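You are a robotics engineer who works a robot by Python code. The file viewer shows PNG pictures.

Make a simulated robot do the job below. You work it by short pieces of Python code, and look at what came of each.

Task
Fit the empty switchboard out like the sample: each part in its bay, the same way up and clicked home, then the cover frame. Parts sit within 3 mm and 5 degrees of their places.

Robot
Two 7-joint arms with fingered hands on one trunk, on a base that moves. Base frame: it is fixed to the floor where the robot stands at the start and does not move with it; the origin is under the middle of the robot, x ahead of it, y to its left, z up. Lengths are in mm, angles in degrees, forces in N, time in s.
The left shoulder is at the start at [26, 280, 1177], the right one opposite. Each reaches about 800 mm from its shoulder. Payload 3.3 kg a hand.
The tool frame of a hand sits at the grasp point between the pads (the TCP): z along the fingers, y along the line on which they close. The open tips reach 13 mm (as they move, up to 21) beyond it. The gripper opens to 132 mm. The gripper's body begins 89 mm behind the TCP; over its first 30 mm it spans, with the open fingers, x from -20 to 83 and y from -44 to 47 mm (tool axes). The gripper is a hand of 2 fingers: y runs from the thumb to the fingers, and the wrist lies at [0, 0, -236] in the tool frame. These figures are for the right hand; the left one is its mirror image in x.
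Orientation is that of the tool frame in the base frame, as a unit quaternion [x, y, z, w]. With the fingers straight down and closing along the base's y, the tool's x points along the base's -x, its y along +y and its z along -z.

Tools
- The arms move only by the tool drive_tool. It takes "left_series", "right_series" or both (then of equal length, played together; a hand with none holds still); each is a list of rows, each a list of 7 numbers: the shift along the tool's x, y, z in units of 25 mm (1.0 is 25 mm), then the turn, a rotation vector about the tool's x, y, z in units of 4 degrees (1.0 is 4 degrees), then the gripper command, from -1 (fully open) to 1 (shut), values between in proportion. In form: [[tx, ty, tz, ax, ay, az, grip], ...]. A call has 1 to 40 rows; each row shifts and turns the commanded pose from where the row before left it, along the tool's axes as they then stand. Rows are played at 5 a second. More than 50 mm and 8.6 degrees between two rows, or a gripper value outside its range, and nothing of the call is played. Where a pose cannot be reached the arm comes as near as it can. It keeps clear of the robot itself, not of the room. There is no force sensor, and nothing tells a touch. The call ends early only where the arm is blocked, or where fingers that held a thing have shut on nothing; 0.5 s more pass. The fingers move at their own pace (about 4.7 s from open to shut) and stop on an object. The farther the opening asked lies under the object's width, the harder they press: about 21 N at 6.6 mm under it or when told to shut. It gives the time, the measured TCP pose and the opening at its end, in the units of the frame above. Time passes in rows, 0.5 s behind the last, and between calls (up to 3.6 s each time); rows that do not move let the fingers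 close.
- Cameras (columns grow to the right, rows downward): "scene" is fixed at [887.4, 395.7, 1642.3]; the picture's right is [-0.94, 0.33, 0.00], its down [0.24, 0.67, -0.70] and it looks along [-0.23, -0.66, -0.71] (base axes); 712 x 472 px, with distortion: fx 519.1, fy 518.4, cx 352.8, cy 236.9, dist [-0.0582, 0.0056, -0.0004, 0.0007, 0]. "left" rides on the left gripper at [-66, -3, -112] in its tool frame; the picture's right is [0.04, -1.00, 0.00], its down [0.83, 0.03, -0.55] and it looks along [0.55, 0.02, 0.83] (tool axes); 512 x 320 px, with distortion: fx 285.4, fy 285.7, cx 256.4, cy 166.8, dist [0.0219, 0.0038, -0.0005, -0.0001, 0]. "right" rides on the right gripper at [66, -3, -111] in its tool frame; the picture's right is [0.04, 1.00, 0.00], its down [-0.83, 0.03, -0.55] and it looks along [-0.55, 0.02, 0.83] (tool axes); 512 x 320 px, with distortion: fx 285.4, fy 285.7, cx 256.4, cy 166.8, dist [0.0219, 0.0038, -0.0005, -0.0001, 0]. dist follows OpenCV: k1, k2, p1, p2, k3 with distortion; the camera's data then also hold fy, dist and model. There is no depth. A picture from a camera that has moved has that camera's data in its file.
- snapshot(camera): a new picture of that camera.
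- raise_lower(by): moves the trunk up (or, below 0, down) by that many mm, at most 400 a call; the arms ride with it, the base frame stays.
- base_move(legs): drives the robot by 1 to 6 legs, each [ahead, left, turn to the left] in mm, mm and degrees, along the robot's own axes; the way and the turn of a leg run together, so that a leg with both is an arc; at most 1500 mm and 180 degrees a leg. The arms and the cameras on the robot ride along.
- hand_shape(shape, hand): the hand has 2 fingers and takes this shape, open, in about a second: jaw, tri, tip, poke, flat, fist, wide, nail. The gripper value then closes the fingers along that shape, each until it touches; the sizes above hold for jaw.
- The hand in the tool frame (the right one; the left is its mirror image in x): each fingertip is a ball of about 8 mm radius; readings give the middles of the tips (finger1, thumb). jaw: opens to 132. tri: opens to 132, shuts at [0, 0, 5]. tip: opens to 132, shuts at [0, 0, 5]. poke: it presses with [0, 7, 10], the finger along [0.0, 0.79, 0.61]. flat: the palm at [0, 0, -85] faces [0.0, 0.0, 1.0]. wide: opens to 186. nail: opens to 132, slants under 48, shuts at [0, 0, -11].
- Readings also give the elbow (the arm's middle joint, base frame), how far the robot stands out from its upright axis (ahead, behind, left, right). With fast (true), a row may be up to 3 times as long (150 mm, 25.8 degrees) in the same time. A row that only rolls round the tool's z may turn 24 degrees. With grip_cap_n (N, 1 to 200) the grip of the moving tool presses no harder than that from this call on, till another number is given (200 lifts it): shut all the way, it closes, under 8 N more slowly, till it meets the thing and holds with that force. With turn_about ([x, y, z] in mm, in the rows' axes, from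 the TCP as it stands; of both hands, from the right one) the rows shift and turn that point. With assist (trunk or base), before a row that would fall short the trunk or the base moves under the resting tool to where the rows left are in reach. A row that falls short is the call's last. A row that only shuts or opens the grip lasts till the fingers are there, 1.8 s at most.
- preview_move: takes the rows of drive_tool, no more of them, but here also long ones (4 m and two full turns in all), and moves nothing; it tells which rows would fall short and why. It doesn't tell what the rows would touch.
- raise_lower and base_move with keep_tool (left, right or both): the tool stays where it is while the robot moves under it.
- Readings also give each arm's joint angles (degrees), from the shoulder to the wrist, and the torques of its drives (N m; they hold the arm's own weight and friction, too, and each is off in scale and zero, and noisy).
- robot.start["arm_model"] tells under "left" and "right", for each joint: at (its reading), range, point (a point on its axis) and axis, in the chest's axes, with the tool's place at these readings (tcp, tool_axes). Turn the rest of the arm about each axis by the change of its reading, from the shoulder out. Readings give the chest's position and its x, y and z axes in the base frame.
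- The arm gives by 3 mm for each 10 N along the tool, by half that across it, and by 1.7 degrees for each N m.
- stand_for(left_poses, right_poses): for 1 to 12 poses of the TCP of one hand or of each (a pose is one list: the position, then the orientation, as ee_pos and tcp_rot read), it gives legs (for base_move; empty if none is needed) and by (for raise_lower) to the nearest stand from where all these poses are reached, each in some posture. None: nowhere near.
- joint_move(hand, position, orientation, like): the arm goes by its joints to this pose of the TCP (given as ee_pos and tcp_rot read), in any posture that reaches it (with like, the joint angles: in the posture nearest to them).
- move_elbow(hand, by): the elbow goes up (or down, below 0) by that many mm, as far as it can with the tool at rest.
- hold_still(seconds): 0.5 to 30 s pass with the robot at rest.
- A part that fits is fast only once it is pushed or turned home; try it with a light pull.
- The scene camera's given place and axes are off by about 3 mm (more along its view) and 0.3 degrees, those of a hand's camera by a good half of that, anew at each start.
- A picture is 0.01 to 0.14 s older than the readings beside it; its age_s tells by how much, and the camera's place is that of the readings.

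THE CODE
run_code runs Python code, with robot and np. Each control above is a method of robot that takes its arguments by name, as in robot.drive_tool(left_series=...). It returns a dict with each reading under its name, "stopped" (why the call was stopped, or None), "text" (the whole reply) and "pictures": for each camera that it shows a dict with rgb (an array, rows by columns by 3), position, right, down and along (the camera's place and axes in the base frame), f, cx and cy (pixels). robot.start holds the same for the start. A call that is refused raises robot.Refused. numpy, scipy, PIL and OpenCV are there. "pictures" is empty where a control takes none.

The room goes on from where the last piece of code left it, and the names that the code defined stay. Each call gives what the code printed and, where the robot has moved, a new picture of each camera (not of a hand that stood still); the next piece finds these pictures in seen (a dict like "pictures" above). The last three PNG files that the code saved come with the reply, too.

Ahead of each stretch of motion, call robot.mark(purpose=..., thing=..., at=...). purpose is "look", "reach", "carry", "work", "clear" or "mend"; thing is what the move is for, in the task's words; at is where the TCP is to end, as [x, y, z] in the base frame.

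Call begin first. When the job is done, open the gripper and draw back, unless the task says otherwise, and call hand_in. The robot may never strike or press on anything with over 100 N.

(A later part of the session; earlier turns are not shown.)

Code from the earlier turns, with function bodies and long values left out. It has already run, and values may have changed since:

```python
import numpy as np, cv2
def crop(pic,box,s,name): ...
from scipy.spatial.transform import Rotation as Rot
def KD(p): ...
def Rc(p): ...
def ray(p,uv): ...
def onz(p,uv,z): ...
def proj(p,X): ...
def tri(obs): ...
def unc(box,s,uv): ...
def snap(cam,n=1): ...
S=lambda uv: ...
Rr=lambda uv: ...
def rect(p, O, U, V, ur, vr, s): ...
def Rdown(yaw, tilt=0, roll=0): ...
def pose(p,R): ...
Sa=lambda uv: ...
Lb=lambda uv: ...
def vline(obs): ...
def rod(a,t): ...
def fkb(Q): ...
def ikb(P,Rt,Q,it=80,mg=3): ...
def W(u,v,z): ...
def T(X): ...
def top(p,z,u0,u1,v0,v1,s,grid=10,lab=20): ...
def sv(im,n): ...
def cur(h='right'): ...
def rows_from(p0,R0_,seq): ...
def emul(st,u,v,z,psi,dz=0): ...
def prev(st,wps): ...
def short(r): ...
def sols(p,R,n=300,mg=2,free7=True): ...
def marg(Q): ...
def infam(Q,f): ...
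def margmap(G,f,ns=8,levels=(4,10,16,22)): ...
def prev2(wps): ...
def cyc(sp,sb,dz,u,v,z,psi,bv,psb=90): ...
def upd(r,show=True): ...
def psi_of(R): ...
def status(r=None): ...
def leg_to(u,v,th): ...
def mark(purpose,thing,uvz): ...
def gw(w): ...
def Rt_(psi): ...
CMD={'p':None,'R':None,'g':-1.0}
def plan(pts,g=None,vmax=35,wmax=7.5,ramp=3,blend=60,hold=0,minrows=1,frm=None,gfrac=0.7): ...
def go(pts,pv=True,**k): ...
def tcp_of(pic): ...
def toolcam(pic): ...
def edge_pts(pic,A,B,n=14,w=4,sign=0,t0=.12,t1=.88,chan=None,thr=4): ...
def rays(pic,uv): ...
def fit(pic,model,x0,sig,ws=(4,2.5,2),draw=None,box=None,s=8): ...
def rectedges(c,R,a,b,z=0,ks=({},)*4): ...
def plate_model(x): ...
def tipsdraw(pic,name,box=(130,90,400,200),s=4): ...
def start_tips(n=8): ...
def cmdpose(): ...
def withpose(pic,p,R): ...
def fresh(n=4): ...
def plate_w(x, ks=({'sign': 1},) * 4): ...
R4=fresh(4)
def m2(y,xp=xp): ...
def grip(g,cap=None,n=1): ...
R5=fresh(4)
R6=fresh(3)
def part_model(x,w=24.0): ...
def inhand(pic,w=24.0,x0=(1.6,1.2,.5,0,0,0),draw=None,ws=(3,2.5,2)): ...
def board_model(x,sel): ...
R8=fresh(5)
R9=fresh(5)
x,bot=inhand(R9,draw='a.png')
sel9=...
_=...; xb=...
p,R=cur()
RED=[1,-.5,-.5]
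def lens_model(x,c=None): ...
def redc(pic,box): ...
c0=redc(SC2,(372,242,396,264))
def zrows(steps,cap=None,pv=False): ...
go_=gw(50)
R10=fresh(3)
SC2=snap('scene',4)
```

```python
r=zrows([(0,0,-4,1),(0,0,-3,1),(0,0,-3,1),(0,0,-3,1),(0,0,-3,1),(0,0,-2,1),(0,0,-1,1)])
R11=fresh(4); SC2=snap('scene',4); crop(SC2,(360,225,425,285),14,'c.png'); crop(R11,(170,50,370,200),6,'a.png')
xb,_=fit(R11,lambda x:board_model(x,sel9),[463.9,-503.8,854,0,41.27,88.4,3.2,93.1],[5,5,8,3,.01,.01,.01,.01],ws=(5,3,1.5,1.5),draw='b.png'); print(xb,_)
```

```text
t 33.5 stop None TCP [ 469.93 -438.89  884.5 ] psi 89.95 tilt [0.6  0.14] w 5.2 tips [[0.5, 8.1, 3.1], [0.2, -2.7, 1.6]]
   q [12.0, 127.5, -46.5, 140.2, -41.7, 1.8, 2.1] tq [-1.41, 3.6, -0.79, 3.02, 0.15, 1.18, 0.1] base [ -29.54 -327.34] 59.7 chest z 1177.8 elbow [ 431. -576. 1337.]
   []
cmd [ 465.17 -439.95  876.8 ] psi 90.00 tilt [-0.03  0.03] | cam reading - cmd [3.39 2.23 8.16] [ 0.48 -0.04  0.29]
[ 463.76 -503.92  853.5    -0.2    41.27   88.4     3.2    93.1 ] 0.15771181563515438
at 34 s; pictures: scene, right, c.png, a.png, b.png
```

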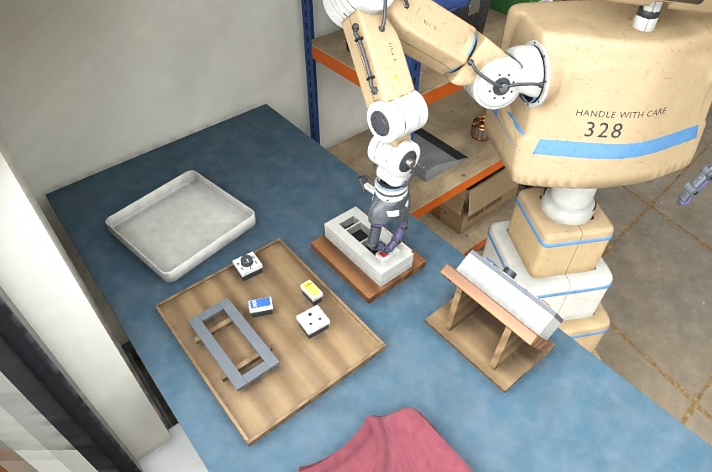

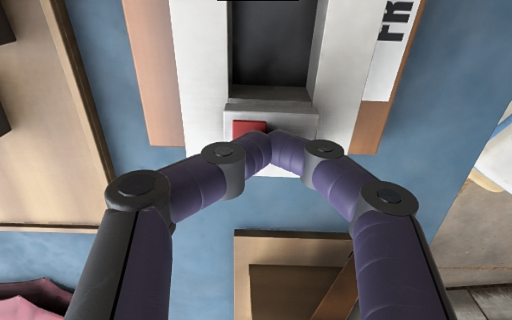

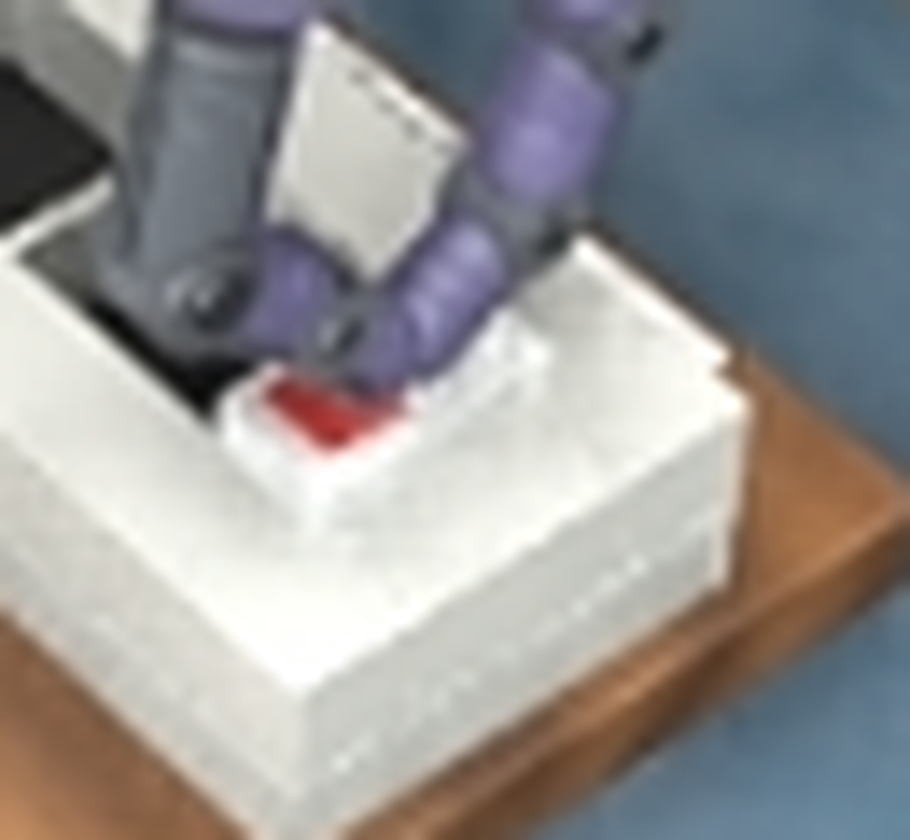

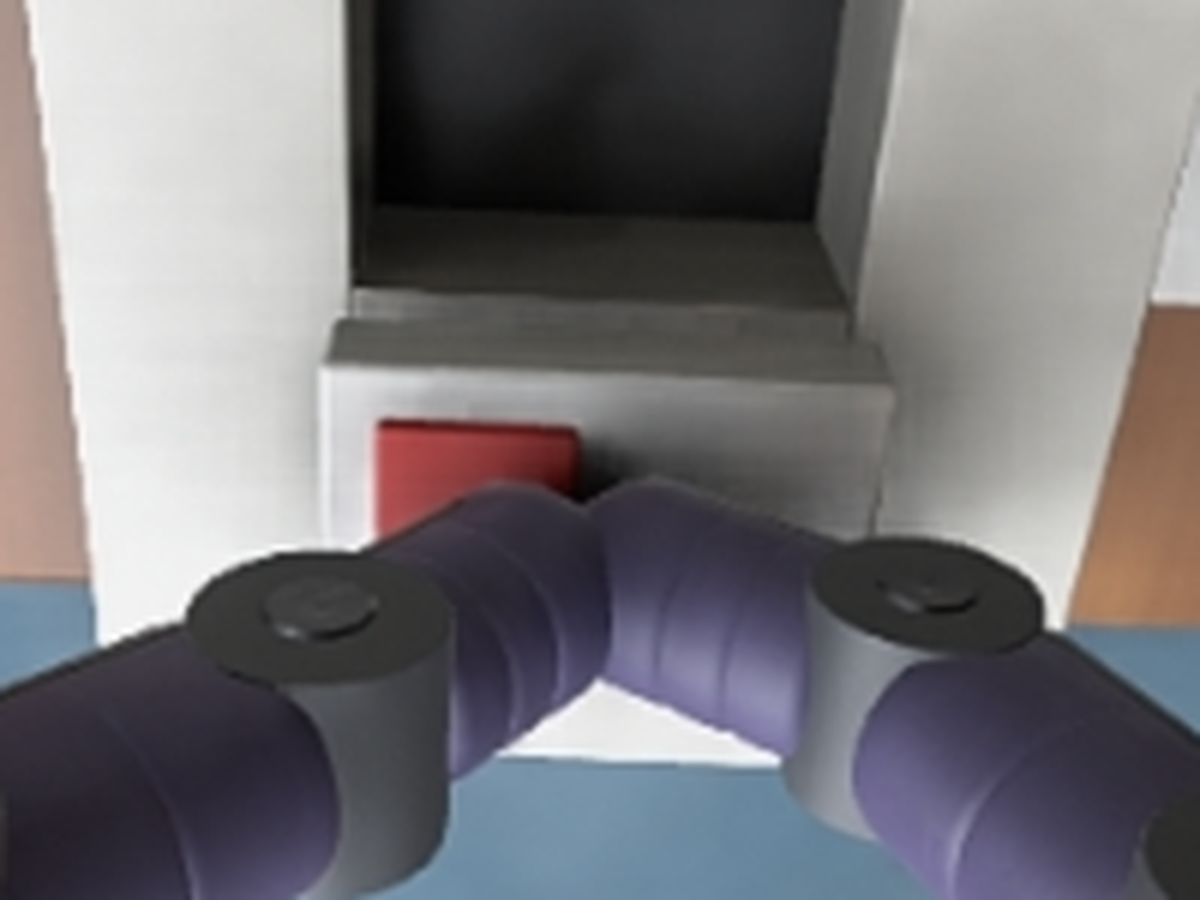

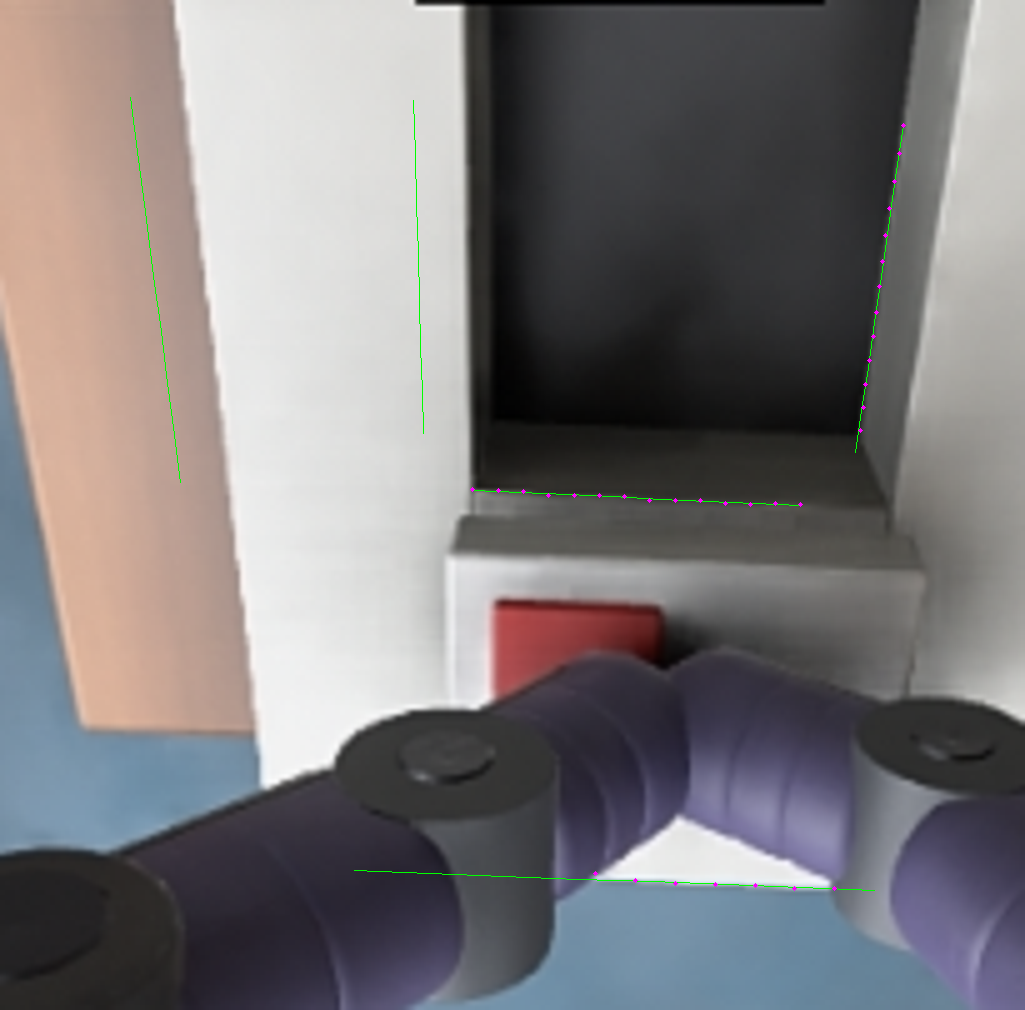

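```python
sel9b=sel9[:4]+[('v',lambda x:x[7],-8,8,0)]
xb,_=fit(R11,lambda x:board_model(x,sel9b),[460,-503.8,853.5,0,41.27,88.4,3.2,93.1],[5,5,8,3,.01,.01,.01,.01],ws=(3,1.5,1.5),draw='b.png'); print(xb,_)
def pl(x):
    f=lambda a,b,c:W(x[0]+a,x[1]+b,x[2]+c+a*np.radians(x[3]))
    return [(f(22.5,-12,0),f(-22.5,-12,0),{'sign':1}),(f(22.5,-12,-8.76),f(-22.5,-12,-8.76),{'sign':-1,'thr':2,'w':2}),(f(22.5,-11,0),f(22.5,0,0),{'thr':2,'w':2}),(f(-22.5,-11,0),f(-22.5,0,0),{'thr':2,'w':2})]
xq,_=fit(R11,pl,[xb[0],xb[1]+61.5,xb[2]+10,0],[3,3,4,2],ws=(3,2,1.5),draw='a.png'); print(xq,_,'rel',xq[:3]-xb[:3])
for a in [(322,365),(892,385),(338,320),(875,345),(355,289),(850,307)]:
    print(a,[T(onz(R11,unc((170,50),6,a),xb[2]+h))[:2]-xb[:2] for h in (0,2,8.8,10.8)])
```

```text
[ 459.5  -503.66  853.04    0.04   41.27   88.4     3.2    93.1 ] 0.10738807117959488
[ 459.34 -442.02  862.78   -0.16] 0.18419563448740348 rel [-0.16 61.64  9.74]
(322, 365) [array([22.96, 53.98]), array([22.75, 53.15]), array([22.03, 50.31]), array([21.82, 49.47])]
(892, 385) [array([-24.81,  53.73]), array([-24.31,  52.9 ]), array([-22.62,  50.07]), array([-22.12,  49.23])]
(338, 320) [array([21.56, 50.01]), array([21.37, 49.23]), array([20.72, 46.59]), array([20.53, 45.81])]
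(875, 345) [array([-22.82,  50.28]), array([-22.35,  49.5 ]), array([-20.76,  46.84]), array([-20.29,  46.06])]
(355, 289) [array([20.14, 47.32]), array([19.97, 46.58]), array([19.39, 44.08]), array([19.22, 43.34])]
(850, 307) [array([-20.27,  47.12]), array([-19.84,  46.38]), array([-18.37,  43.89]), array([-17.94,  43.15])]
at 34 s; pictures: b.png, a.png
```

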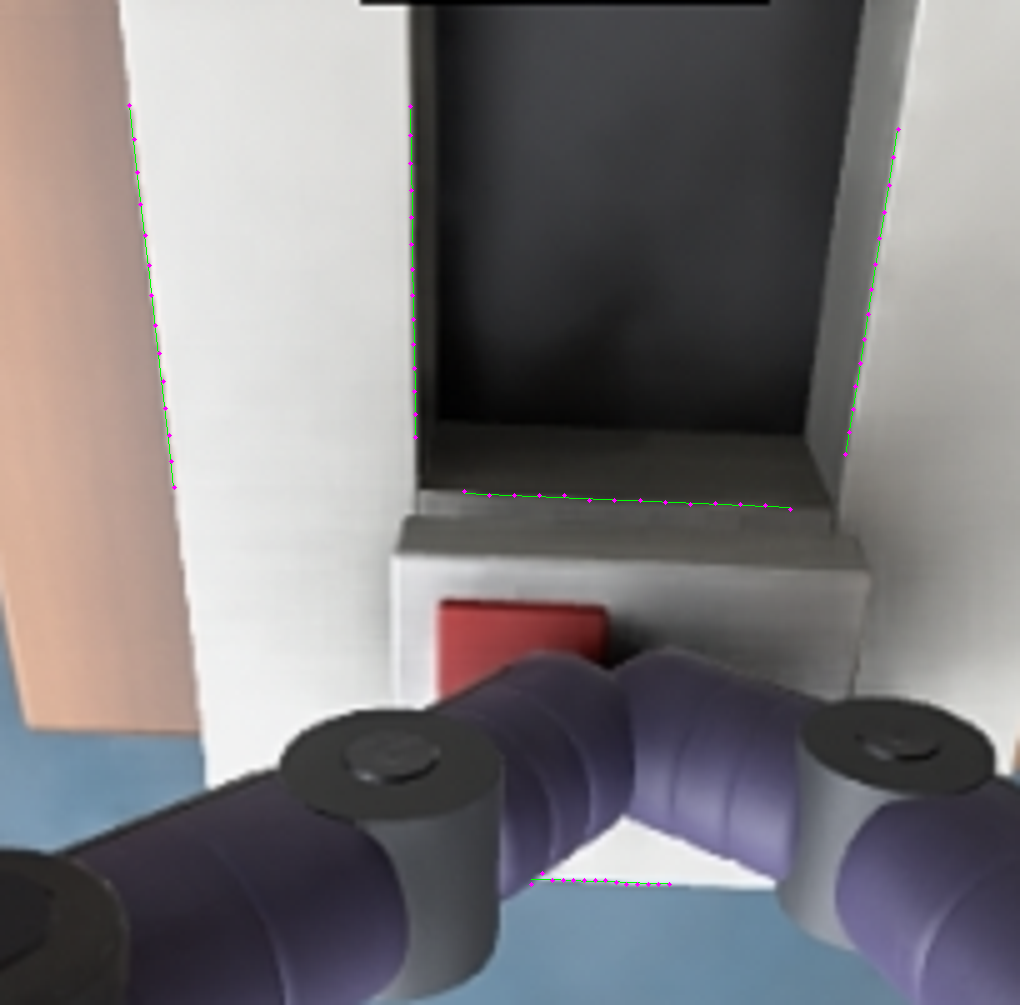

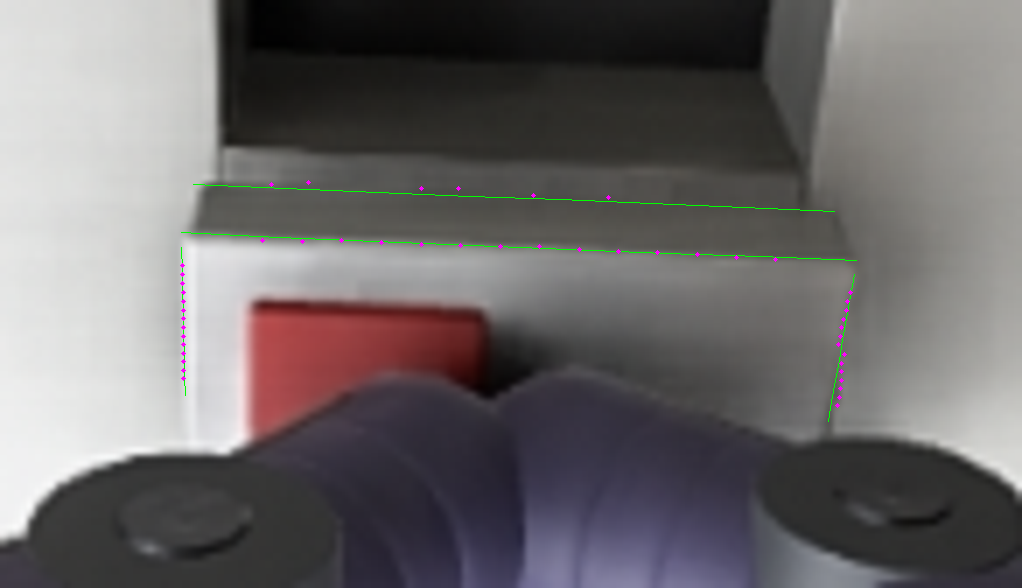

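```python
xb10,_=fit(R10,lambda x:board_model(x,sel9b),[463.7,-503.8,859.5,0,41.27,88.4,3.2,93.1],[5,5,8,3,.01,.01,.01,.01],ws=(3,1.5,1.5)); print(xb10,_)
xq,_=fit(R10,pl,[xb10[0],xb10[1]+61.5,xb10[2]+16,0],[3,3,4,2],ws=(3,2,1.5)); print('before press rel',xq[:3]-xb10[:3])
SCa=SC2
r=zrows([(0,0,-1.5,1),(0,0,-1.5,1)])
R12=fresh(5); SC2=snap('scene',4); crop(SC2,(360,225,425,285),14,'c.png')
xb,_=fit(R12,lambda x:board_model(x,sel9b),[458.5,-503.8,850.5,0,41.27,88.4,3.2,93.1],[5,5,8,3,.01,.01,.01,.01],ws=(3,1.5,1.5),draw='b.png'); print(xb,_)
xq,_=fit(R12,pl,[xb[0],xb[1]+61.5,xb[2]+10,0],[3,3,4,2],ws=(3,2,1.5)); print(xq,_,'rel',xq[:3]-xb[:3])
```

```text
[ 462.72 -503.73  861.31    0.07   41.27   88.4     3.2    93.1 ] 0.120647938273924
before press rel [ 0.31 61.28 16.77]
t 34.4 stop None TCP [ 468.19 -439.    884.6 ] psi 89.95 tilt [0.76 0.11] w 3.9 tips [[0.8, 7.6, 4.0], [-0.3, -2.4, 1.0]]
   q [12.0, 127.5, -46.5, 140.4, -41.7, 1.6, 2.2] tq [-3.35, 1.77, -1.31, 2.16, 0.17, 0.77, 0.08] base [ -29.63 -327.3 ] 59.7 chest z 1177.4 elbow [ 432. -577. 1336.]
   []
cmd [ 465.55 -439.96  873.45] psi 90.01 tilt [-0.04  0.03] | cam reading - cmd [ 1.6   0.9  11.79] [ 0.63 -0.02  0.29]
[ 459.09 -503.8   849.32   -0.43   41.27   88.4     3.2    93.1 ] 0.08157129378408984
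[ 459.36 -443.83  863.21   -0.08] 0.2937439991822685 rel [ 0.27 59.97 13.89]
at 34 s; pictures: scene, c.png, b.png
```

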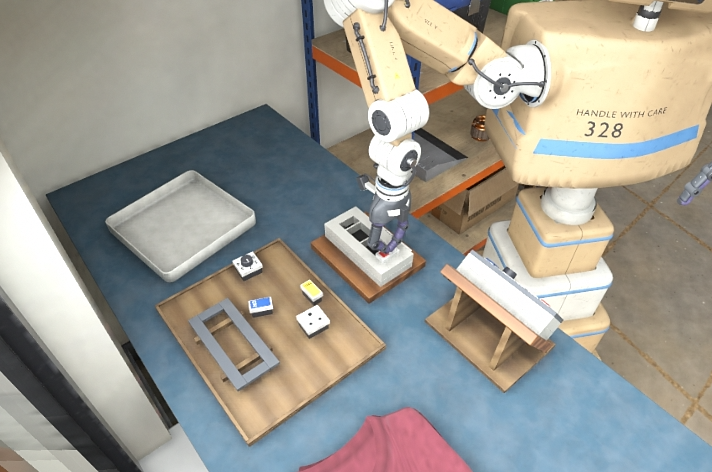

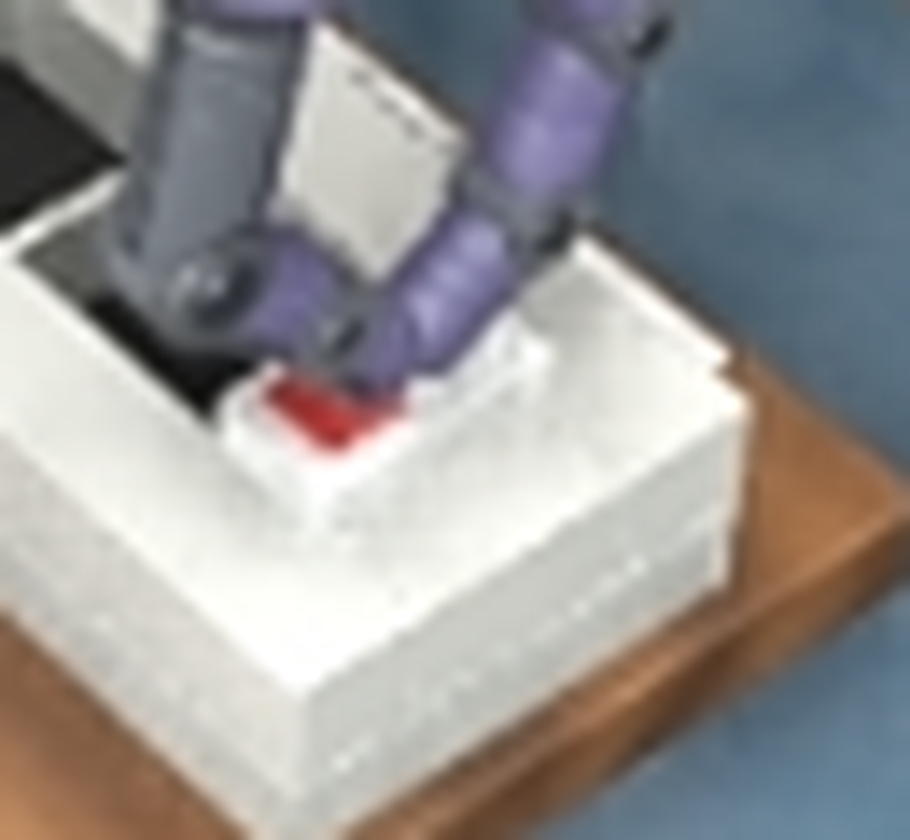

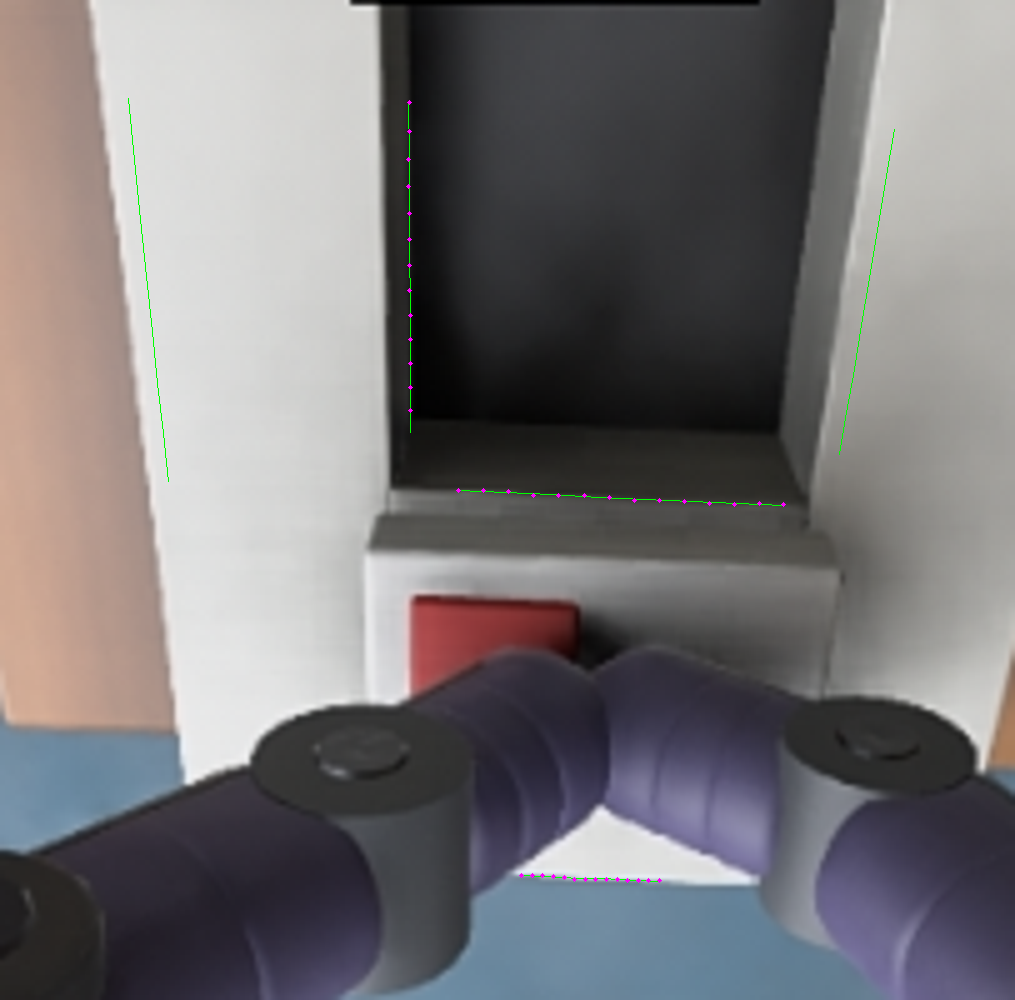

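```python
mark('work','red indicator lamp part (light pull check)',(465.2,-440.2,878))
g=gw(54)
r=zrows([(0,0,7,1),(0,0,8,1),(0,0,0,g),(0,0,0,g),(0,0,-5,g),(0,0,-5,g),(0,0,-3.8,g)])
R13=fresh(5); SC3=snap('scene',4); crop(SC3,(360,225,425,285),14,'c.png')
xb,_=fit(R13,lambda x:board_model(x,sel9),[463.5,-503.6,859.8,0,41.27,88.4,3.2,93.1],[5,5,8,3,.01,.01,.01,.01],ws=(3,1.5,1.5),draw='b.png'); print(xb,_)
xq,_=fit(R13,pl,[xb[0],xb[1]+61.5,xb[2]+9.5,0],[3,3,4,2],ws=(3,2,1.5),draw='a.png'); print(xq,_,'rel',xq[:3]-xb[:3])
```

```text
t 36.7 stop None TCP [ 465.91 -438.82  875.7 ] psi 89.95 tilt [-0.07  0.09] w 54.1 tips [[-0.1, 34.5, 4.9], [0.0, -35.5, 5.1]]
   q [11.5, 126.0, -47.1, 140.4, -41.7, 0.4, 2.1] tq [1.65, 7.56, 1.71, -0.23, 0.03, -0.12, 0.14] base [ -29.54 -327.34] 59.7 chest z 1177.2 elbow [ 437. -575. 1336.]
   []
cmd [ 465.45 -440.29  874.62] psi 90.01 tilt [-0.01  0.03] | cam reading - cmd [0.77 0.66 3.45] [-0.06 -0.03  0.22]
[ 463.65 -503.05  859.28    0.11   41.27   88.4     3.2    93.1 ] 0.09675178034816552
[ 463.26 -441.02  868.73   -0.85] 0.06687081662194232 rel [-0.38 62.03  9.45]
at 37 s; pictures: scene, right, c.png, b.png, a.png
```

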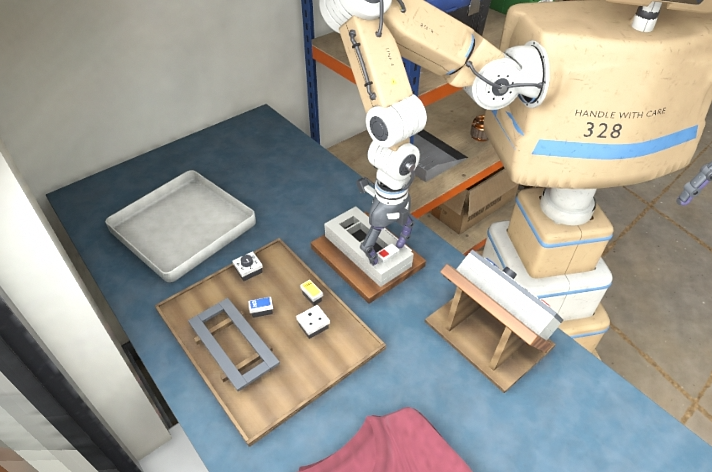

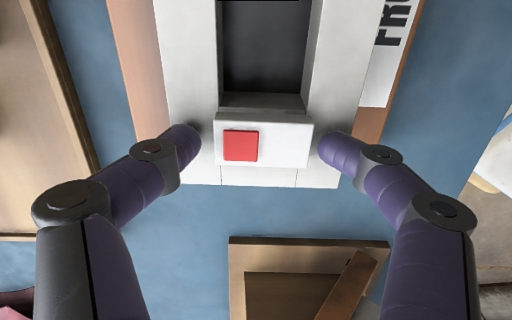

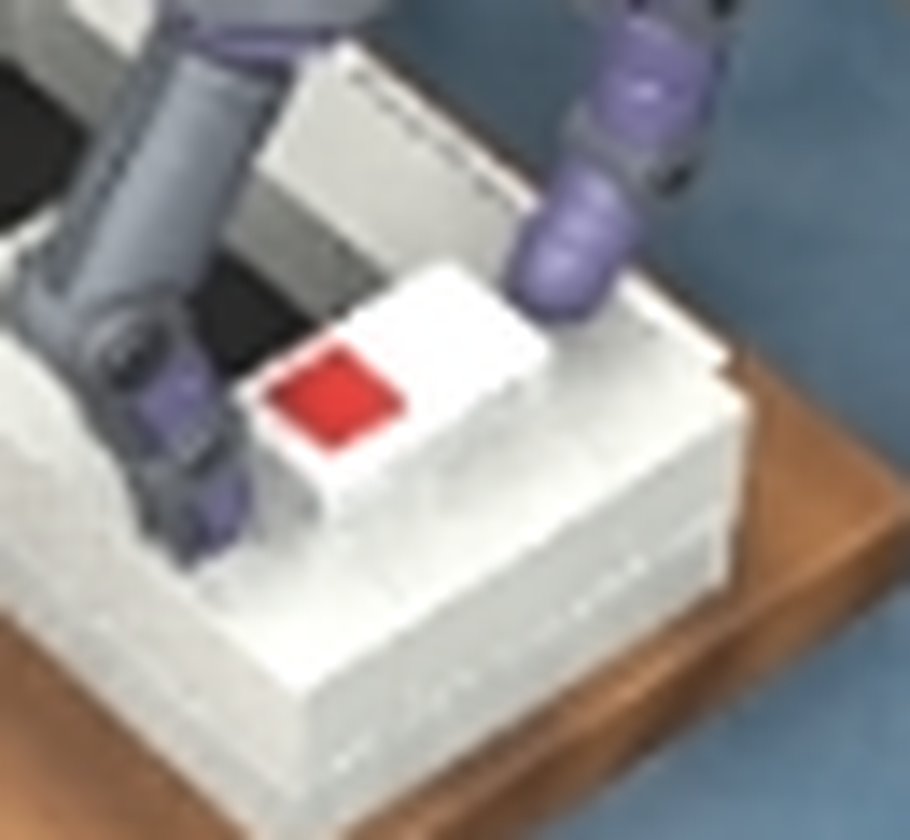

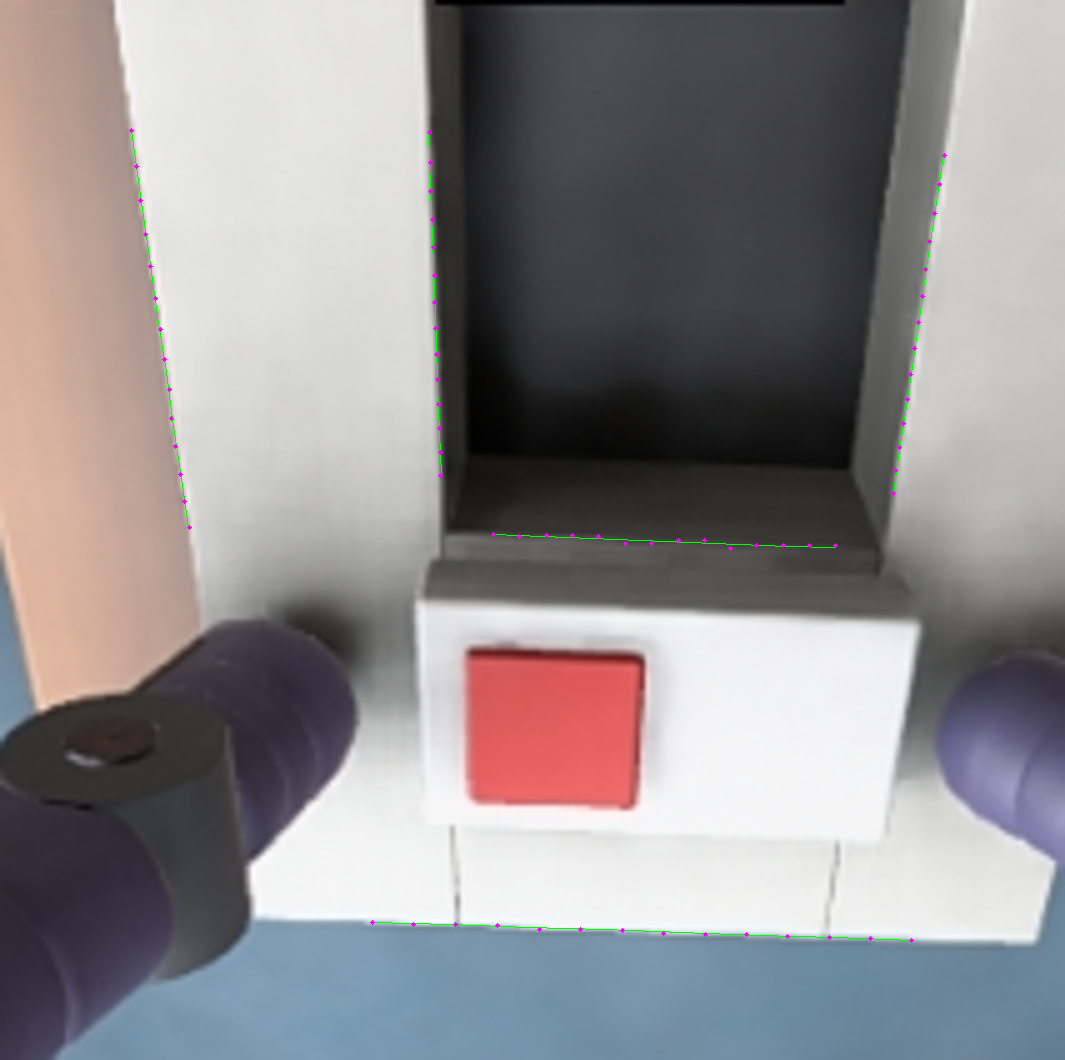

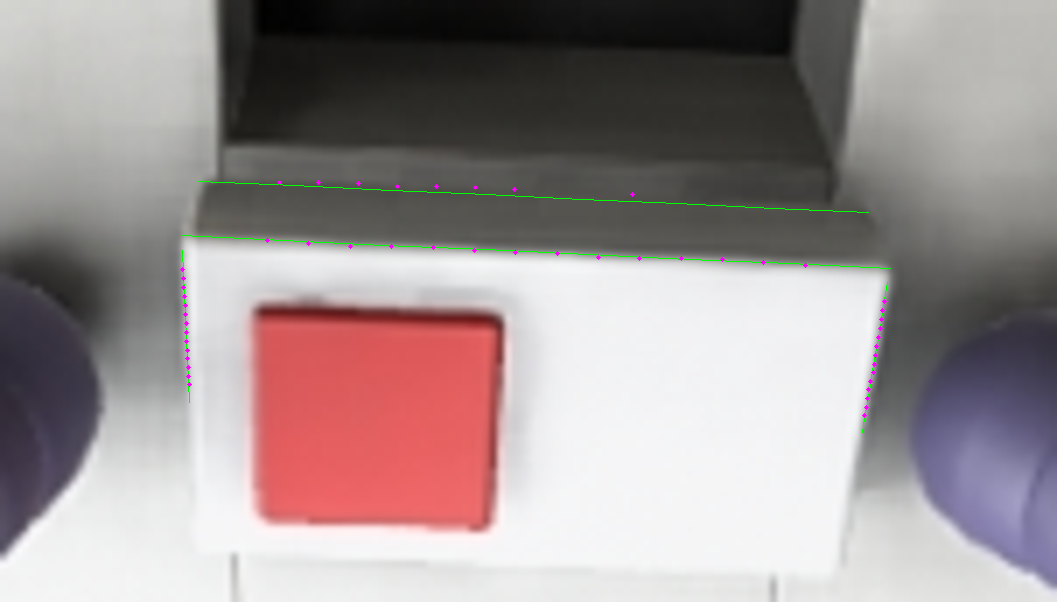

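```python
c1=redc(SC3,(372,242,396,264))
gp=gw(38)
r=zrows([(-.4,0,-1.8,g),(0,0,0,gp),(0,0,0,gp),(0,0,1.3,gp),(0,0,1.3,gp)],cap=4)
R14=fresh(3); SC4=snap('scene',4); print(c0,c1,redc(SC4,(372,242,396,264)))
xb,_=fit(R14,lambda x:board_model(x,sel9),[463.5,-503.4,860.5,0,41.27,88.4,3.2,93.1],[5,5,8,3,.01,.01,.01,.01],ws=(3,1.5,1.5),draw='b.png'); print(xb,_)
for q in (R13,R14): print(fit(toolcam(q),lens_model,[1,-7,4,0,16.1,16],[5,5,5,5,.01,.01],ws=(6,3,2)))
```

```text
t 38.8 stop None TCP [ 466.24 -438.51  875.7 ] psi 89.79 tilt [0.19 0.13] w 42.6 tips [[-0.8, 29.1, 4.4], [0.2, -27.5, 5.2]]
   q [11.6, 126.0, -47.2, 140.4, -41.7, 0.2, 2.0] tq [2.18, 8.68, 1.04, 0.75, -0.3, 0.25, 0.15] base [ -29.54 -327.34] 59.7 chest z 1177.1 elbow [ 437. -575. 1336.]
   []
cmd [ 464.8  -440.54  875.25] psi 89.99 tilt [-0.02  0.04] | cam reading - cmd [1.7  1.09 2.86] [ 0.08 -0.06  0.19]
[383.25 251.2 ] [383.62 252.98] [383.73 253.01]
[ 462.58 -503.47  859.86    0.02   41.27   88.4     3.2    93.1 ] 0.08198843276435351
(array([ 0.83, -7.81,  4.2 ,  0.24, 16.1 , 16.  ]), np.float64(0.05707468576670312))
(array([ 1.06, -7.43,  4.19,  0.2 , 16.1 , 16.  ]), np.float64(0.03588111642844371))
at 39 s; pictures: scene, right, b.png
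```

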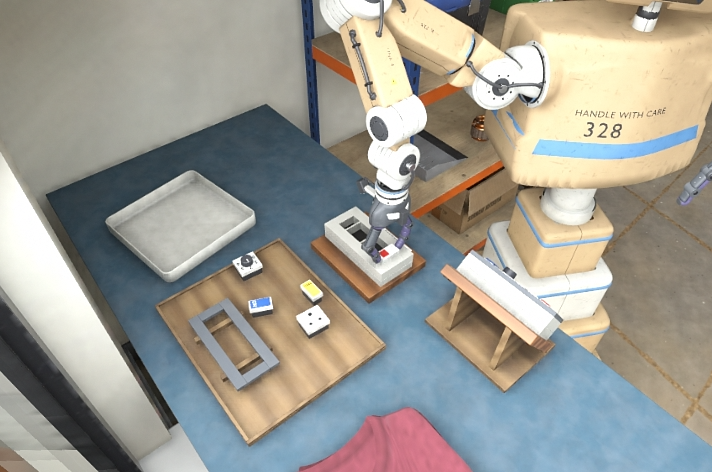

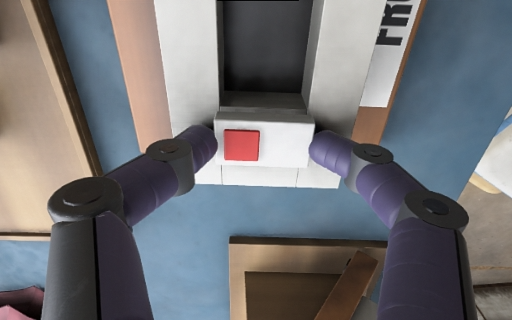

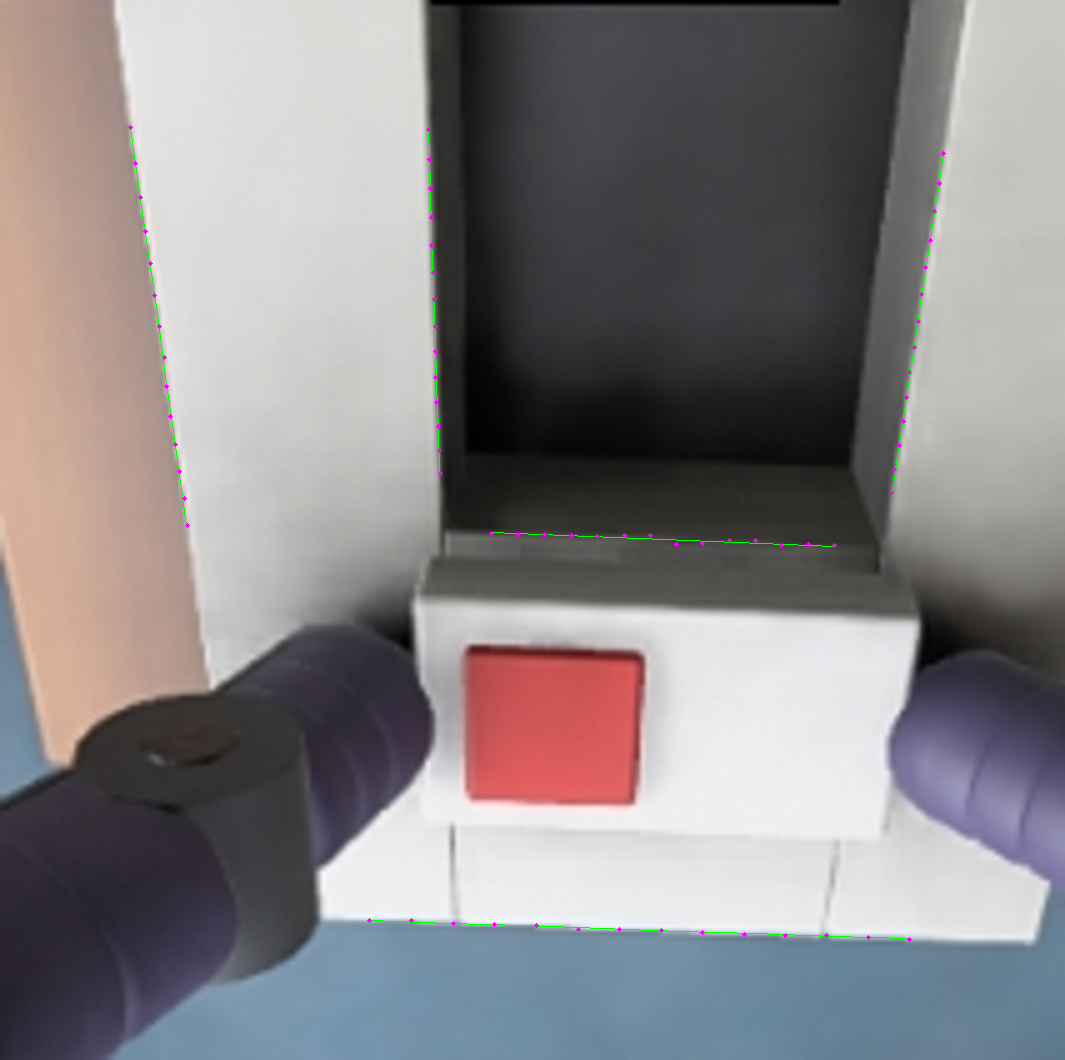

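```python
print(fit(R6,lambda x:plate_w(x,({'sign':1,'w':2},{'sign':1,'t1':.6},{'sign':1},{'sign':1})),[663,-426.5,835,-5.5,48.5,45],[9,9,.01,9,3,3],ws=(5,3,2)))
def go(pts,pv=True,pre=(),cap=None,**k):
    p0,R=cur(); rows0=[[*map(float,R.inv().apply(W(a,b,c))/25),0,0,0,float(g)] for a,b,c,g in pre]
    for a,b,c,g in pre: p0=p0+W(a,b,c)
    rows,last,psi=plan(pts,frm=(p0,R),**k); rows=rows0+rows
    if pv:
        t=robot.preview_move(right_series=rows)['text']
        if not t.startswith('every row'): print('NOT MOVED',t); return None
    r=robot.drive_tool(right_series=rows,**({} if cap is None else {'grip_cap_n':cap})); CMD.update(p=last[0],R=last[1],g=last[2],psi=psi)
    upd(r); print('   rows',len(rows),'aim',T(last[0]),'miss',T(cur()[0]-last[0]),[l for l in r['text'].split('\n') if l.split(':')[0] not in robot.start and 'allow a turn' not in l])
    return r
mark('reach','socket part',(664,-427,837))
r=go([(466,-440.5,912,85),(640,-430,912,0),(665,-428,880,-5.5)],pre=[(0,0,1.5,gp),(0,0,1.5,gw(46))],g=gw(58),vmax=28,ramp=2,blend=35)
R15=fresh(4); SC4=snap('scene',4); print(redc(SC4,(372,242,396,264)))
xs_,_=fit(R15,lambda x:plate_w(x,({'sign':1,'w':2,'thr':2},{'sign':1},{'sign':1},{'sign':1})),[664,-426.5,835,-5.5,48.5,45],[9,9,4,9,3,.01],ws=(7,4,3,2),draw='a.png'); print(xs_,_)
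```

```text
(array([ 664.11, -425.97,  835.  ,   -4.91,   48.53,   45.43]), np.float64(0.07359129394789911))
t 43.6 stop None TCP [ 664.92 -427.39  880.9 ] psi -5.30 tilt [-0.22  0.05] w 56.9 tips [[0.3, 36.1, 5.1], [-0.1, -38.0, 5.2]]
   q [-18.8, 114.9, -16.9, 83.5, -52.9, 27.3, 69.0] tq [7.67, 11.53, 1.94, -1.74, -0.13, 0.07, 0.05] base [ -29.54 -327.34] 59.7 chest z 1175.7 elbow [ 486. -521. 1274.]
   rows 18 aim [ 665. -428.  880.] miss [-0.08  0.61  0.9 ] []
cmd [ 665.59 -427.84  880.27] psi -5.46 tilt [0.   0.01] | cam reading - cmd [-1.02  0.22  1.02] [-0.11  0.29 -0.01]
[383.45 253.  ]
[ 664.66 -424.52  835.97   -4.95   50.41   45.  ] 0.09138876838785402
at 44 s; pictures: scene, right, a.png
```

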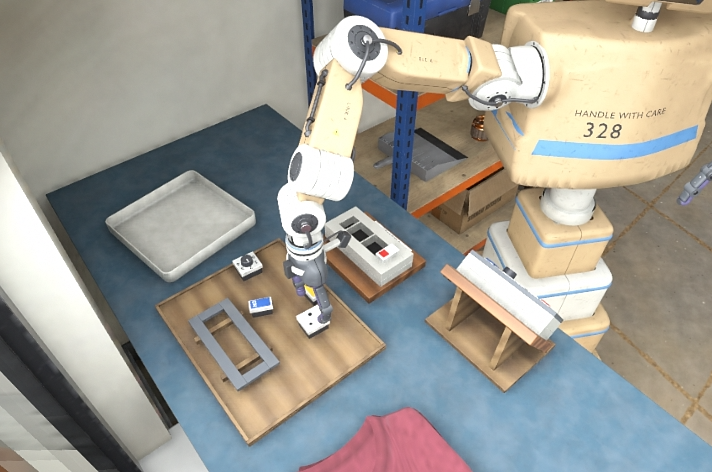

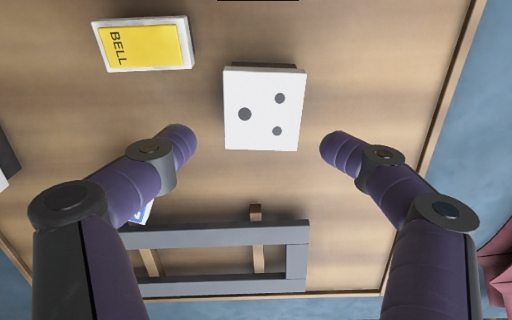

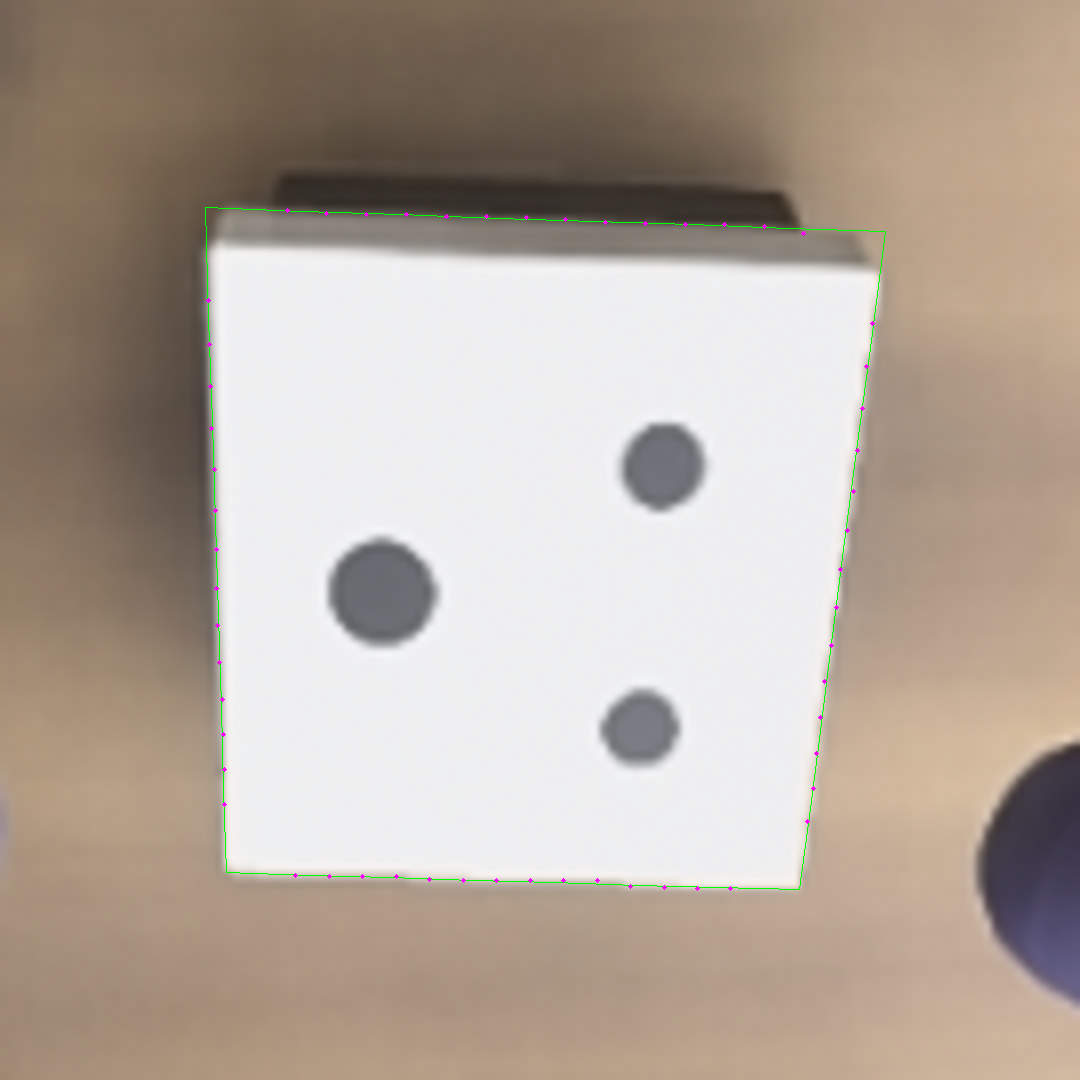

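```python
def locate(pic,guess,w,draw=None,ws=(2.5,2,2)):
    p,R=pic['tcp']; c=R.inv().apply(W(*guess[:3])-p); rz=(psi_of(R)-guess[3]+180)%360-180
    x,rms=fit(toolcam(pic),lambda x:part_model(x,w),[*c,0,0,rz],[5,5,3,.05,.05,5],ws=ws,draw=draw)
    o=np.r_[T(p+R.apply(x[:3])),guess[3]+rz-x[5]]; print('located',o,'rms %.2f'%rms); return o
o=locate(R15,(665.6,-424.6,836,-4.95),48.5,'a.png')
GO=np.array([1.0,1.2,1.2])
psi=o[3]; tgt=np.array([o[0],o[1],835.5])-T(Rt_(psi).apply(GO)); print(tgt)
r=go([(*tgt,psi)],vmax=12,ramp=2)
R16=fresh(4); x,bot=inhand(R16,48.5,(1,1.2,1,0,0,0),'b.png')
```

```text
located [ 666.06 -424.64  835.38   -4.93] rms 0.15
[ 666.96 -425.92  836.7 ]
t 45.4 stop None TCP [ 665.48 -425.57  836.1 ] psi -4.83 tilt [-0.36 -0.04] w 56.9 tips [[0.3, 36.1, 5.1], [-0.1, -38.0, 5.2]]
   q [-30.7, 111.7, -10.5, 80.5, -47.9, 24.9, 69.4] tq [7.31, 10.39, 2.14, -1.9, 0.04, 0.06, 0.08] base [ -29.54 -327.34] 59.7 chest z 1175.8 elbow [ 501. -511. 1249.]
   rows 6 aim [ 666.96 -425.92  836.7 ] miss [-1.48  0.35 -0.6 ] []
cmd [ 666.93 -425.84  836.93] psi -4.94 tilt [0.02 0.01] | cam reading - cmd [ 0.3  -0.02  0.44] [-0.06  0.48  0.01]
part [2.28 2.   1.13 0.26 0.29 0.17] bottom [ 2.42  1.88 28.23] rms 0.12
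at 45 s; pictures: scene, right, a.png, b.png
```

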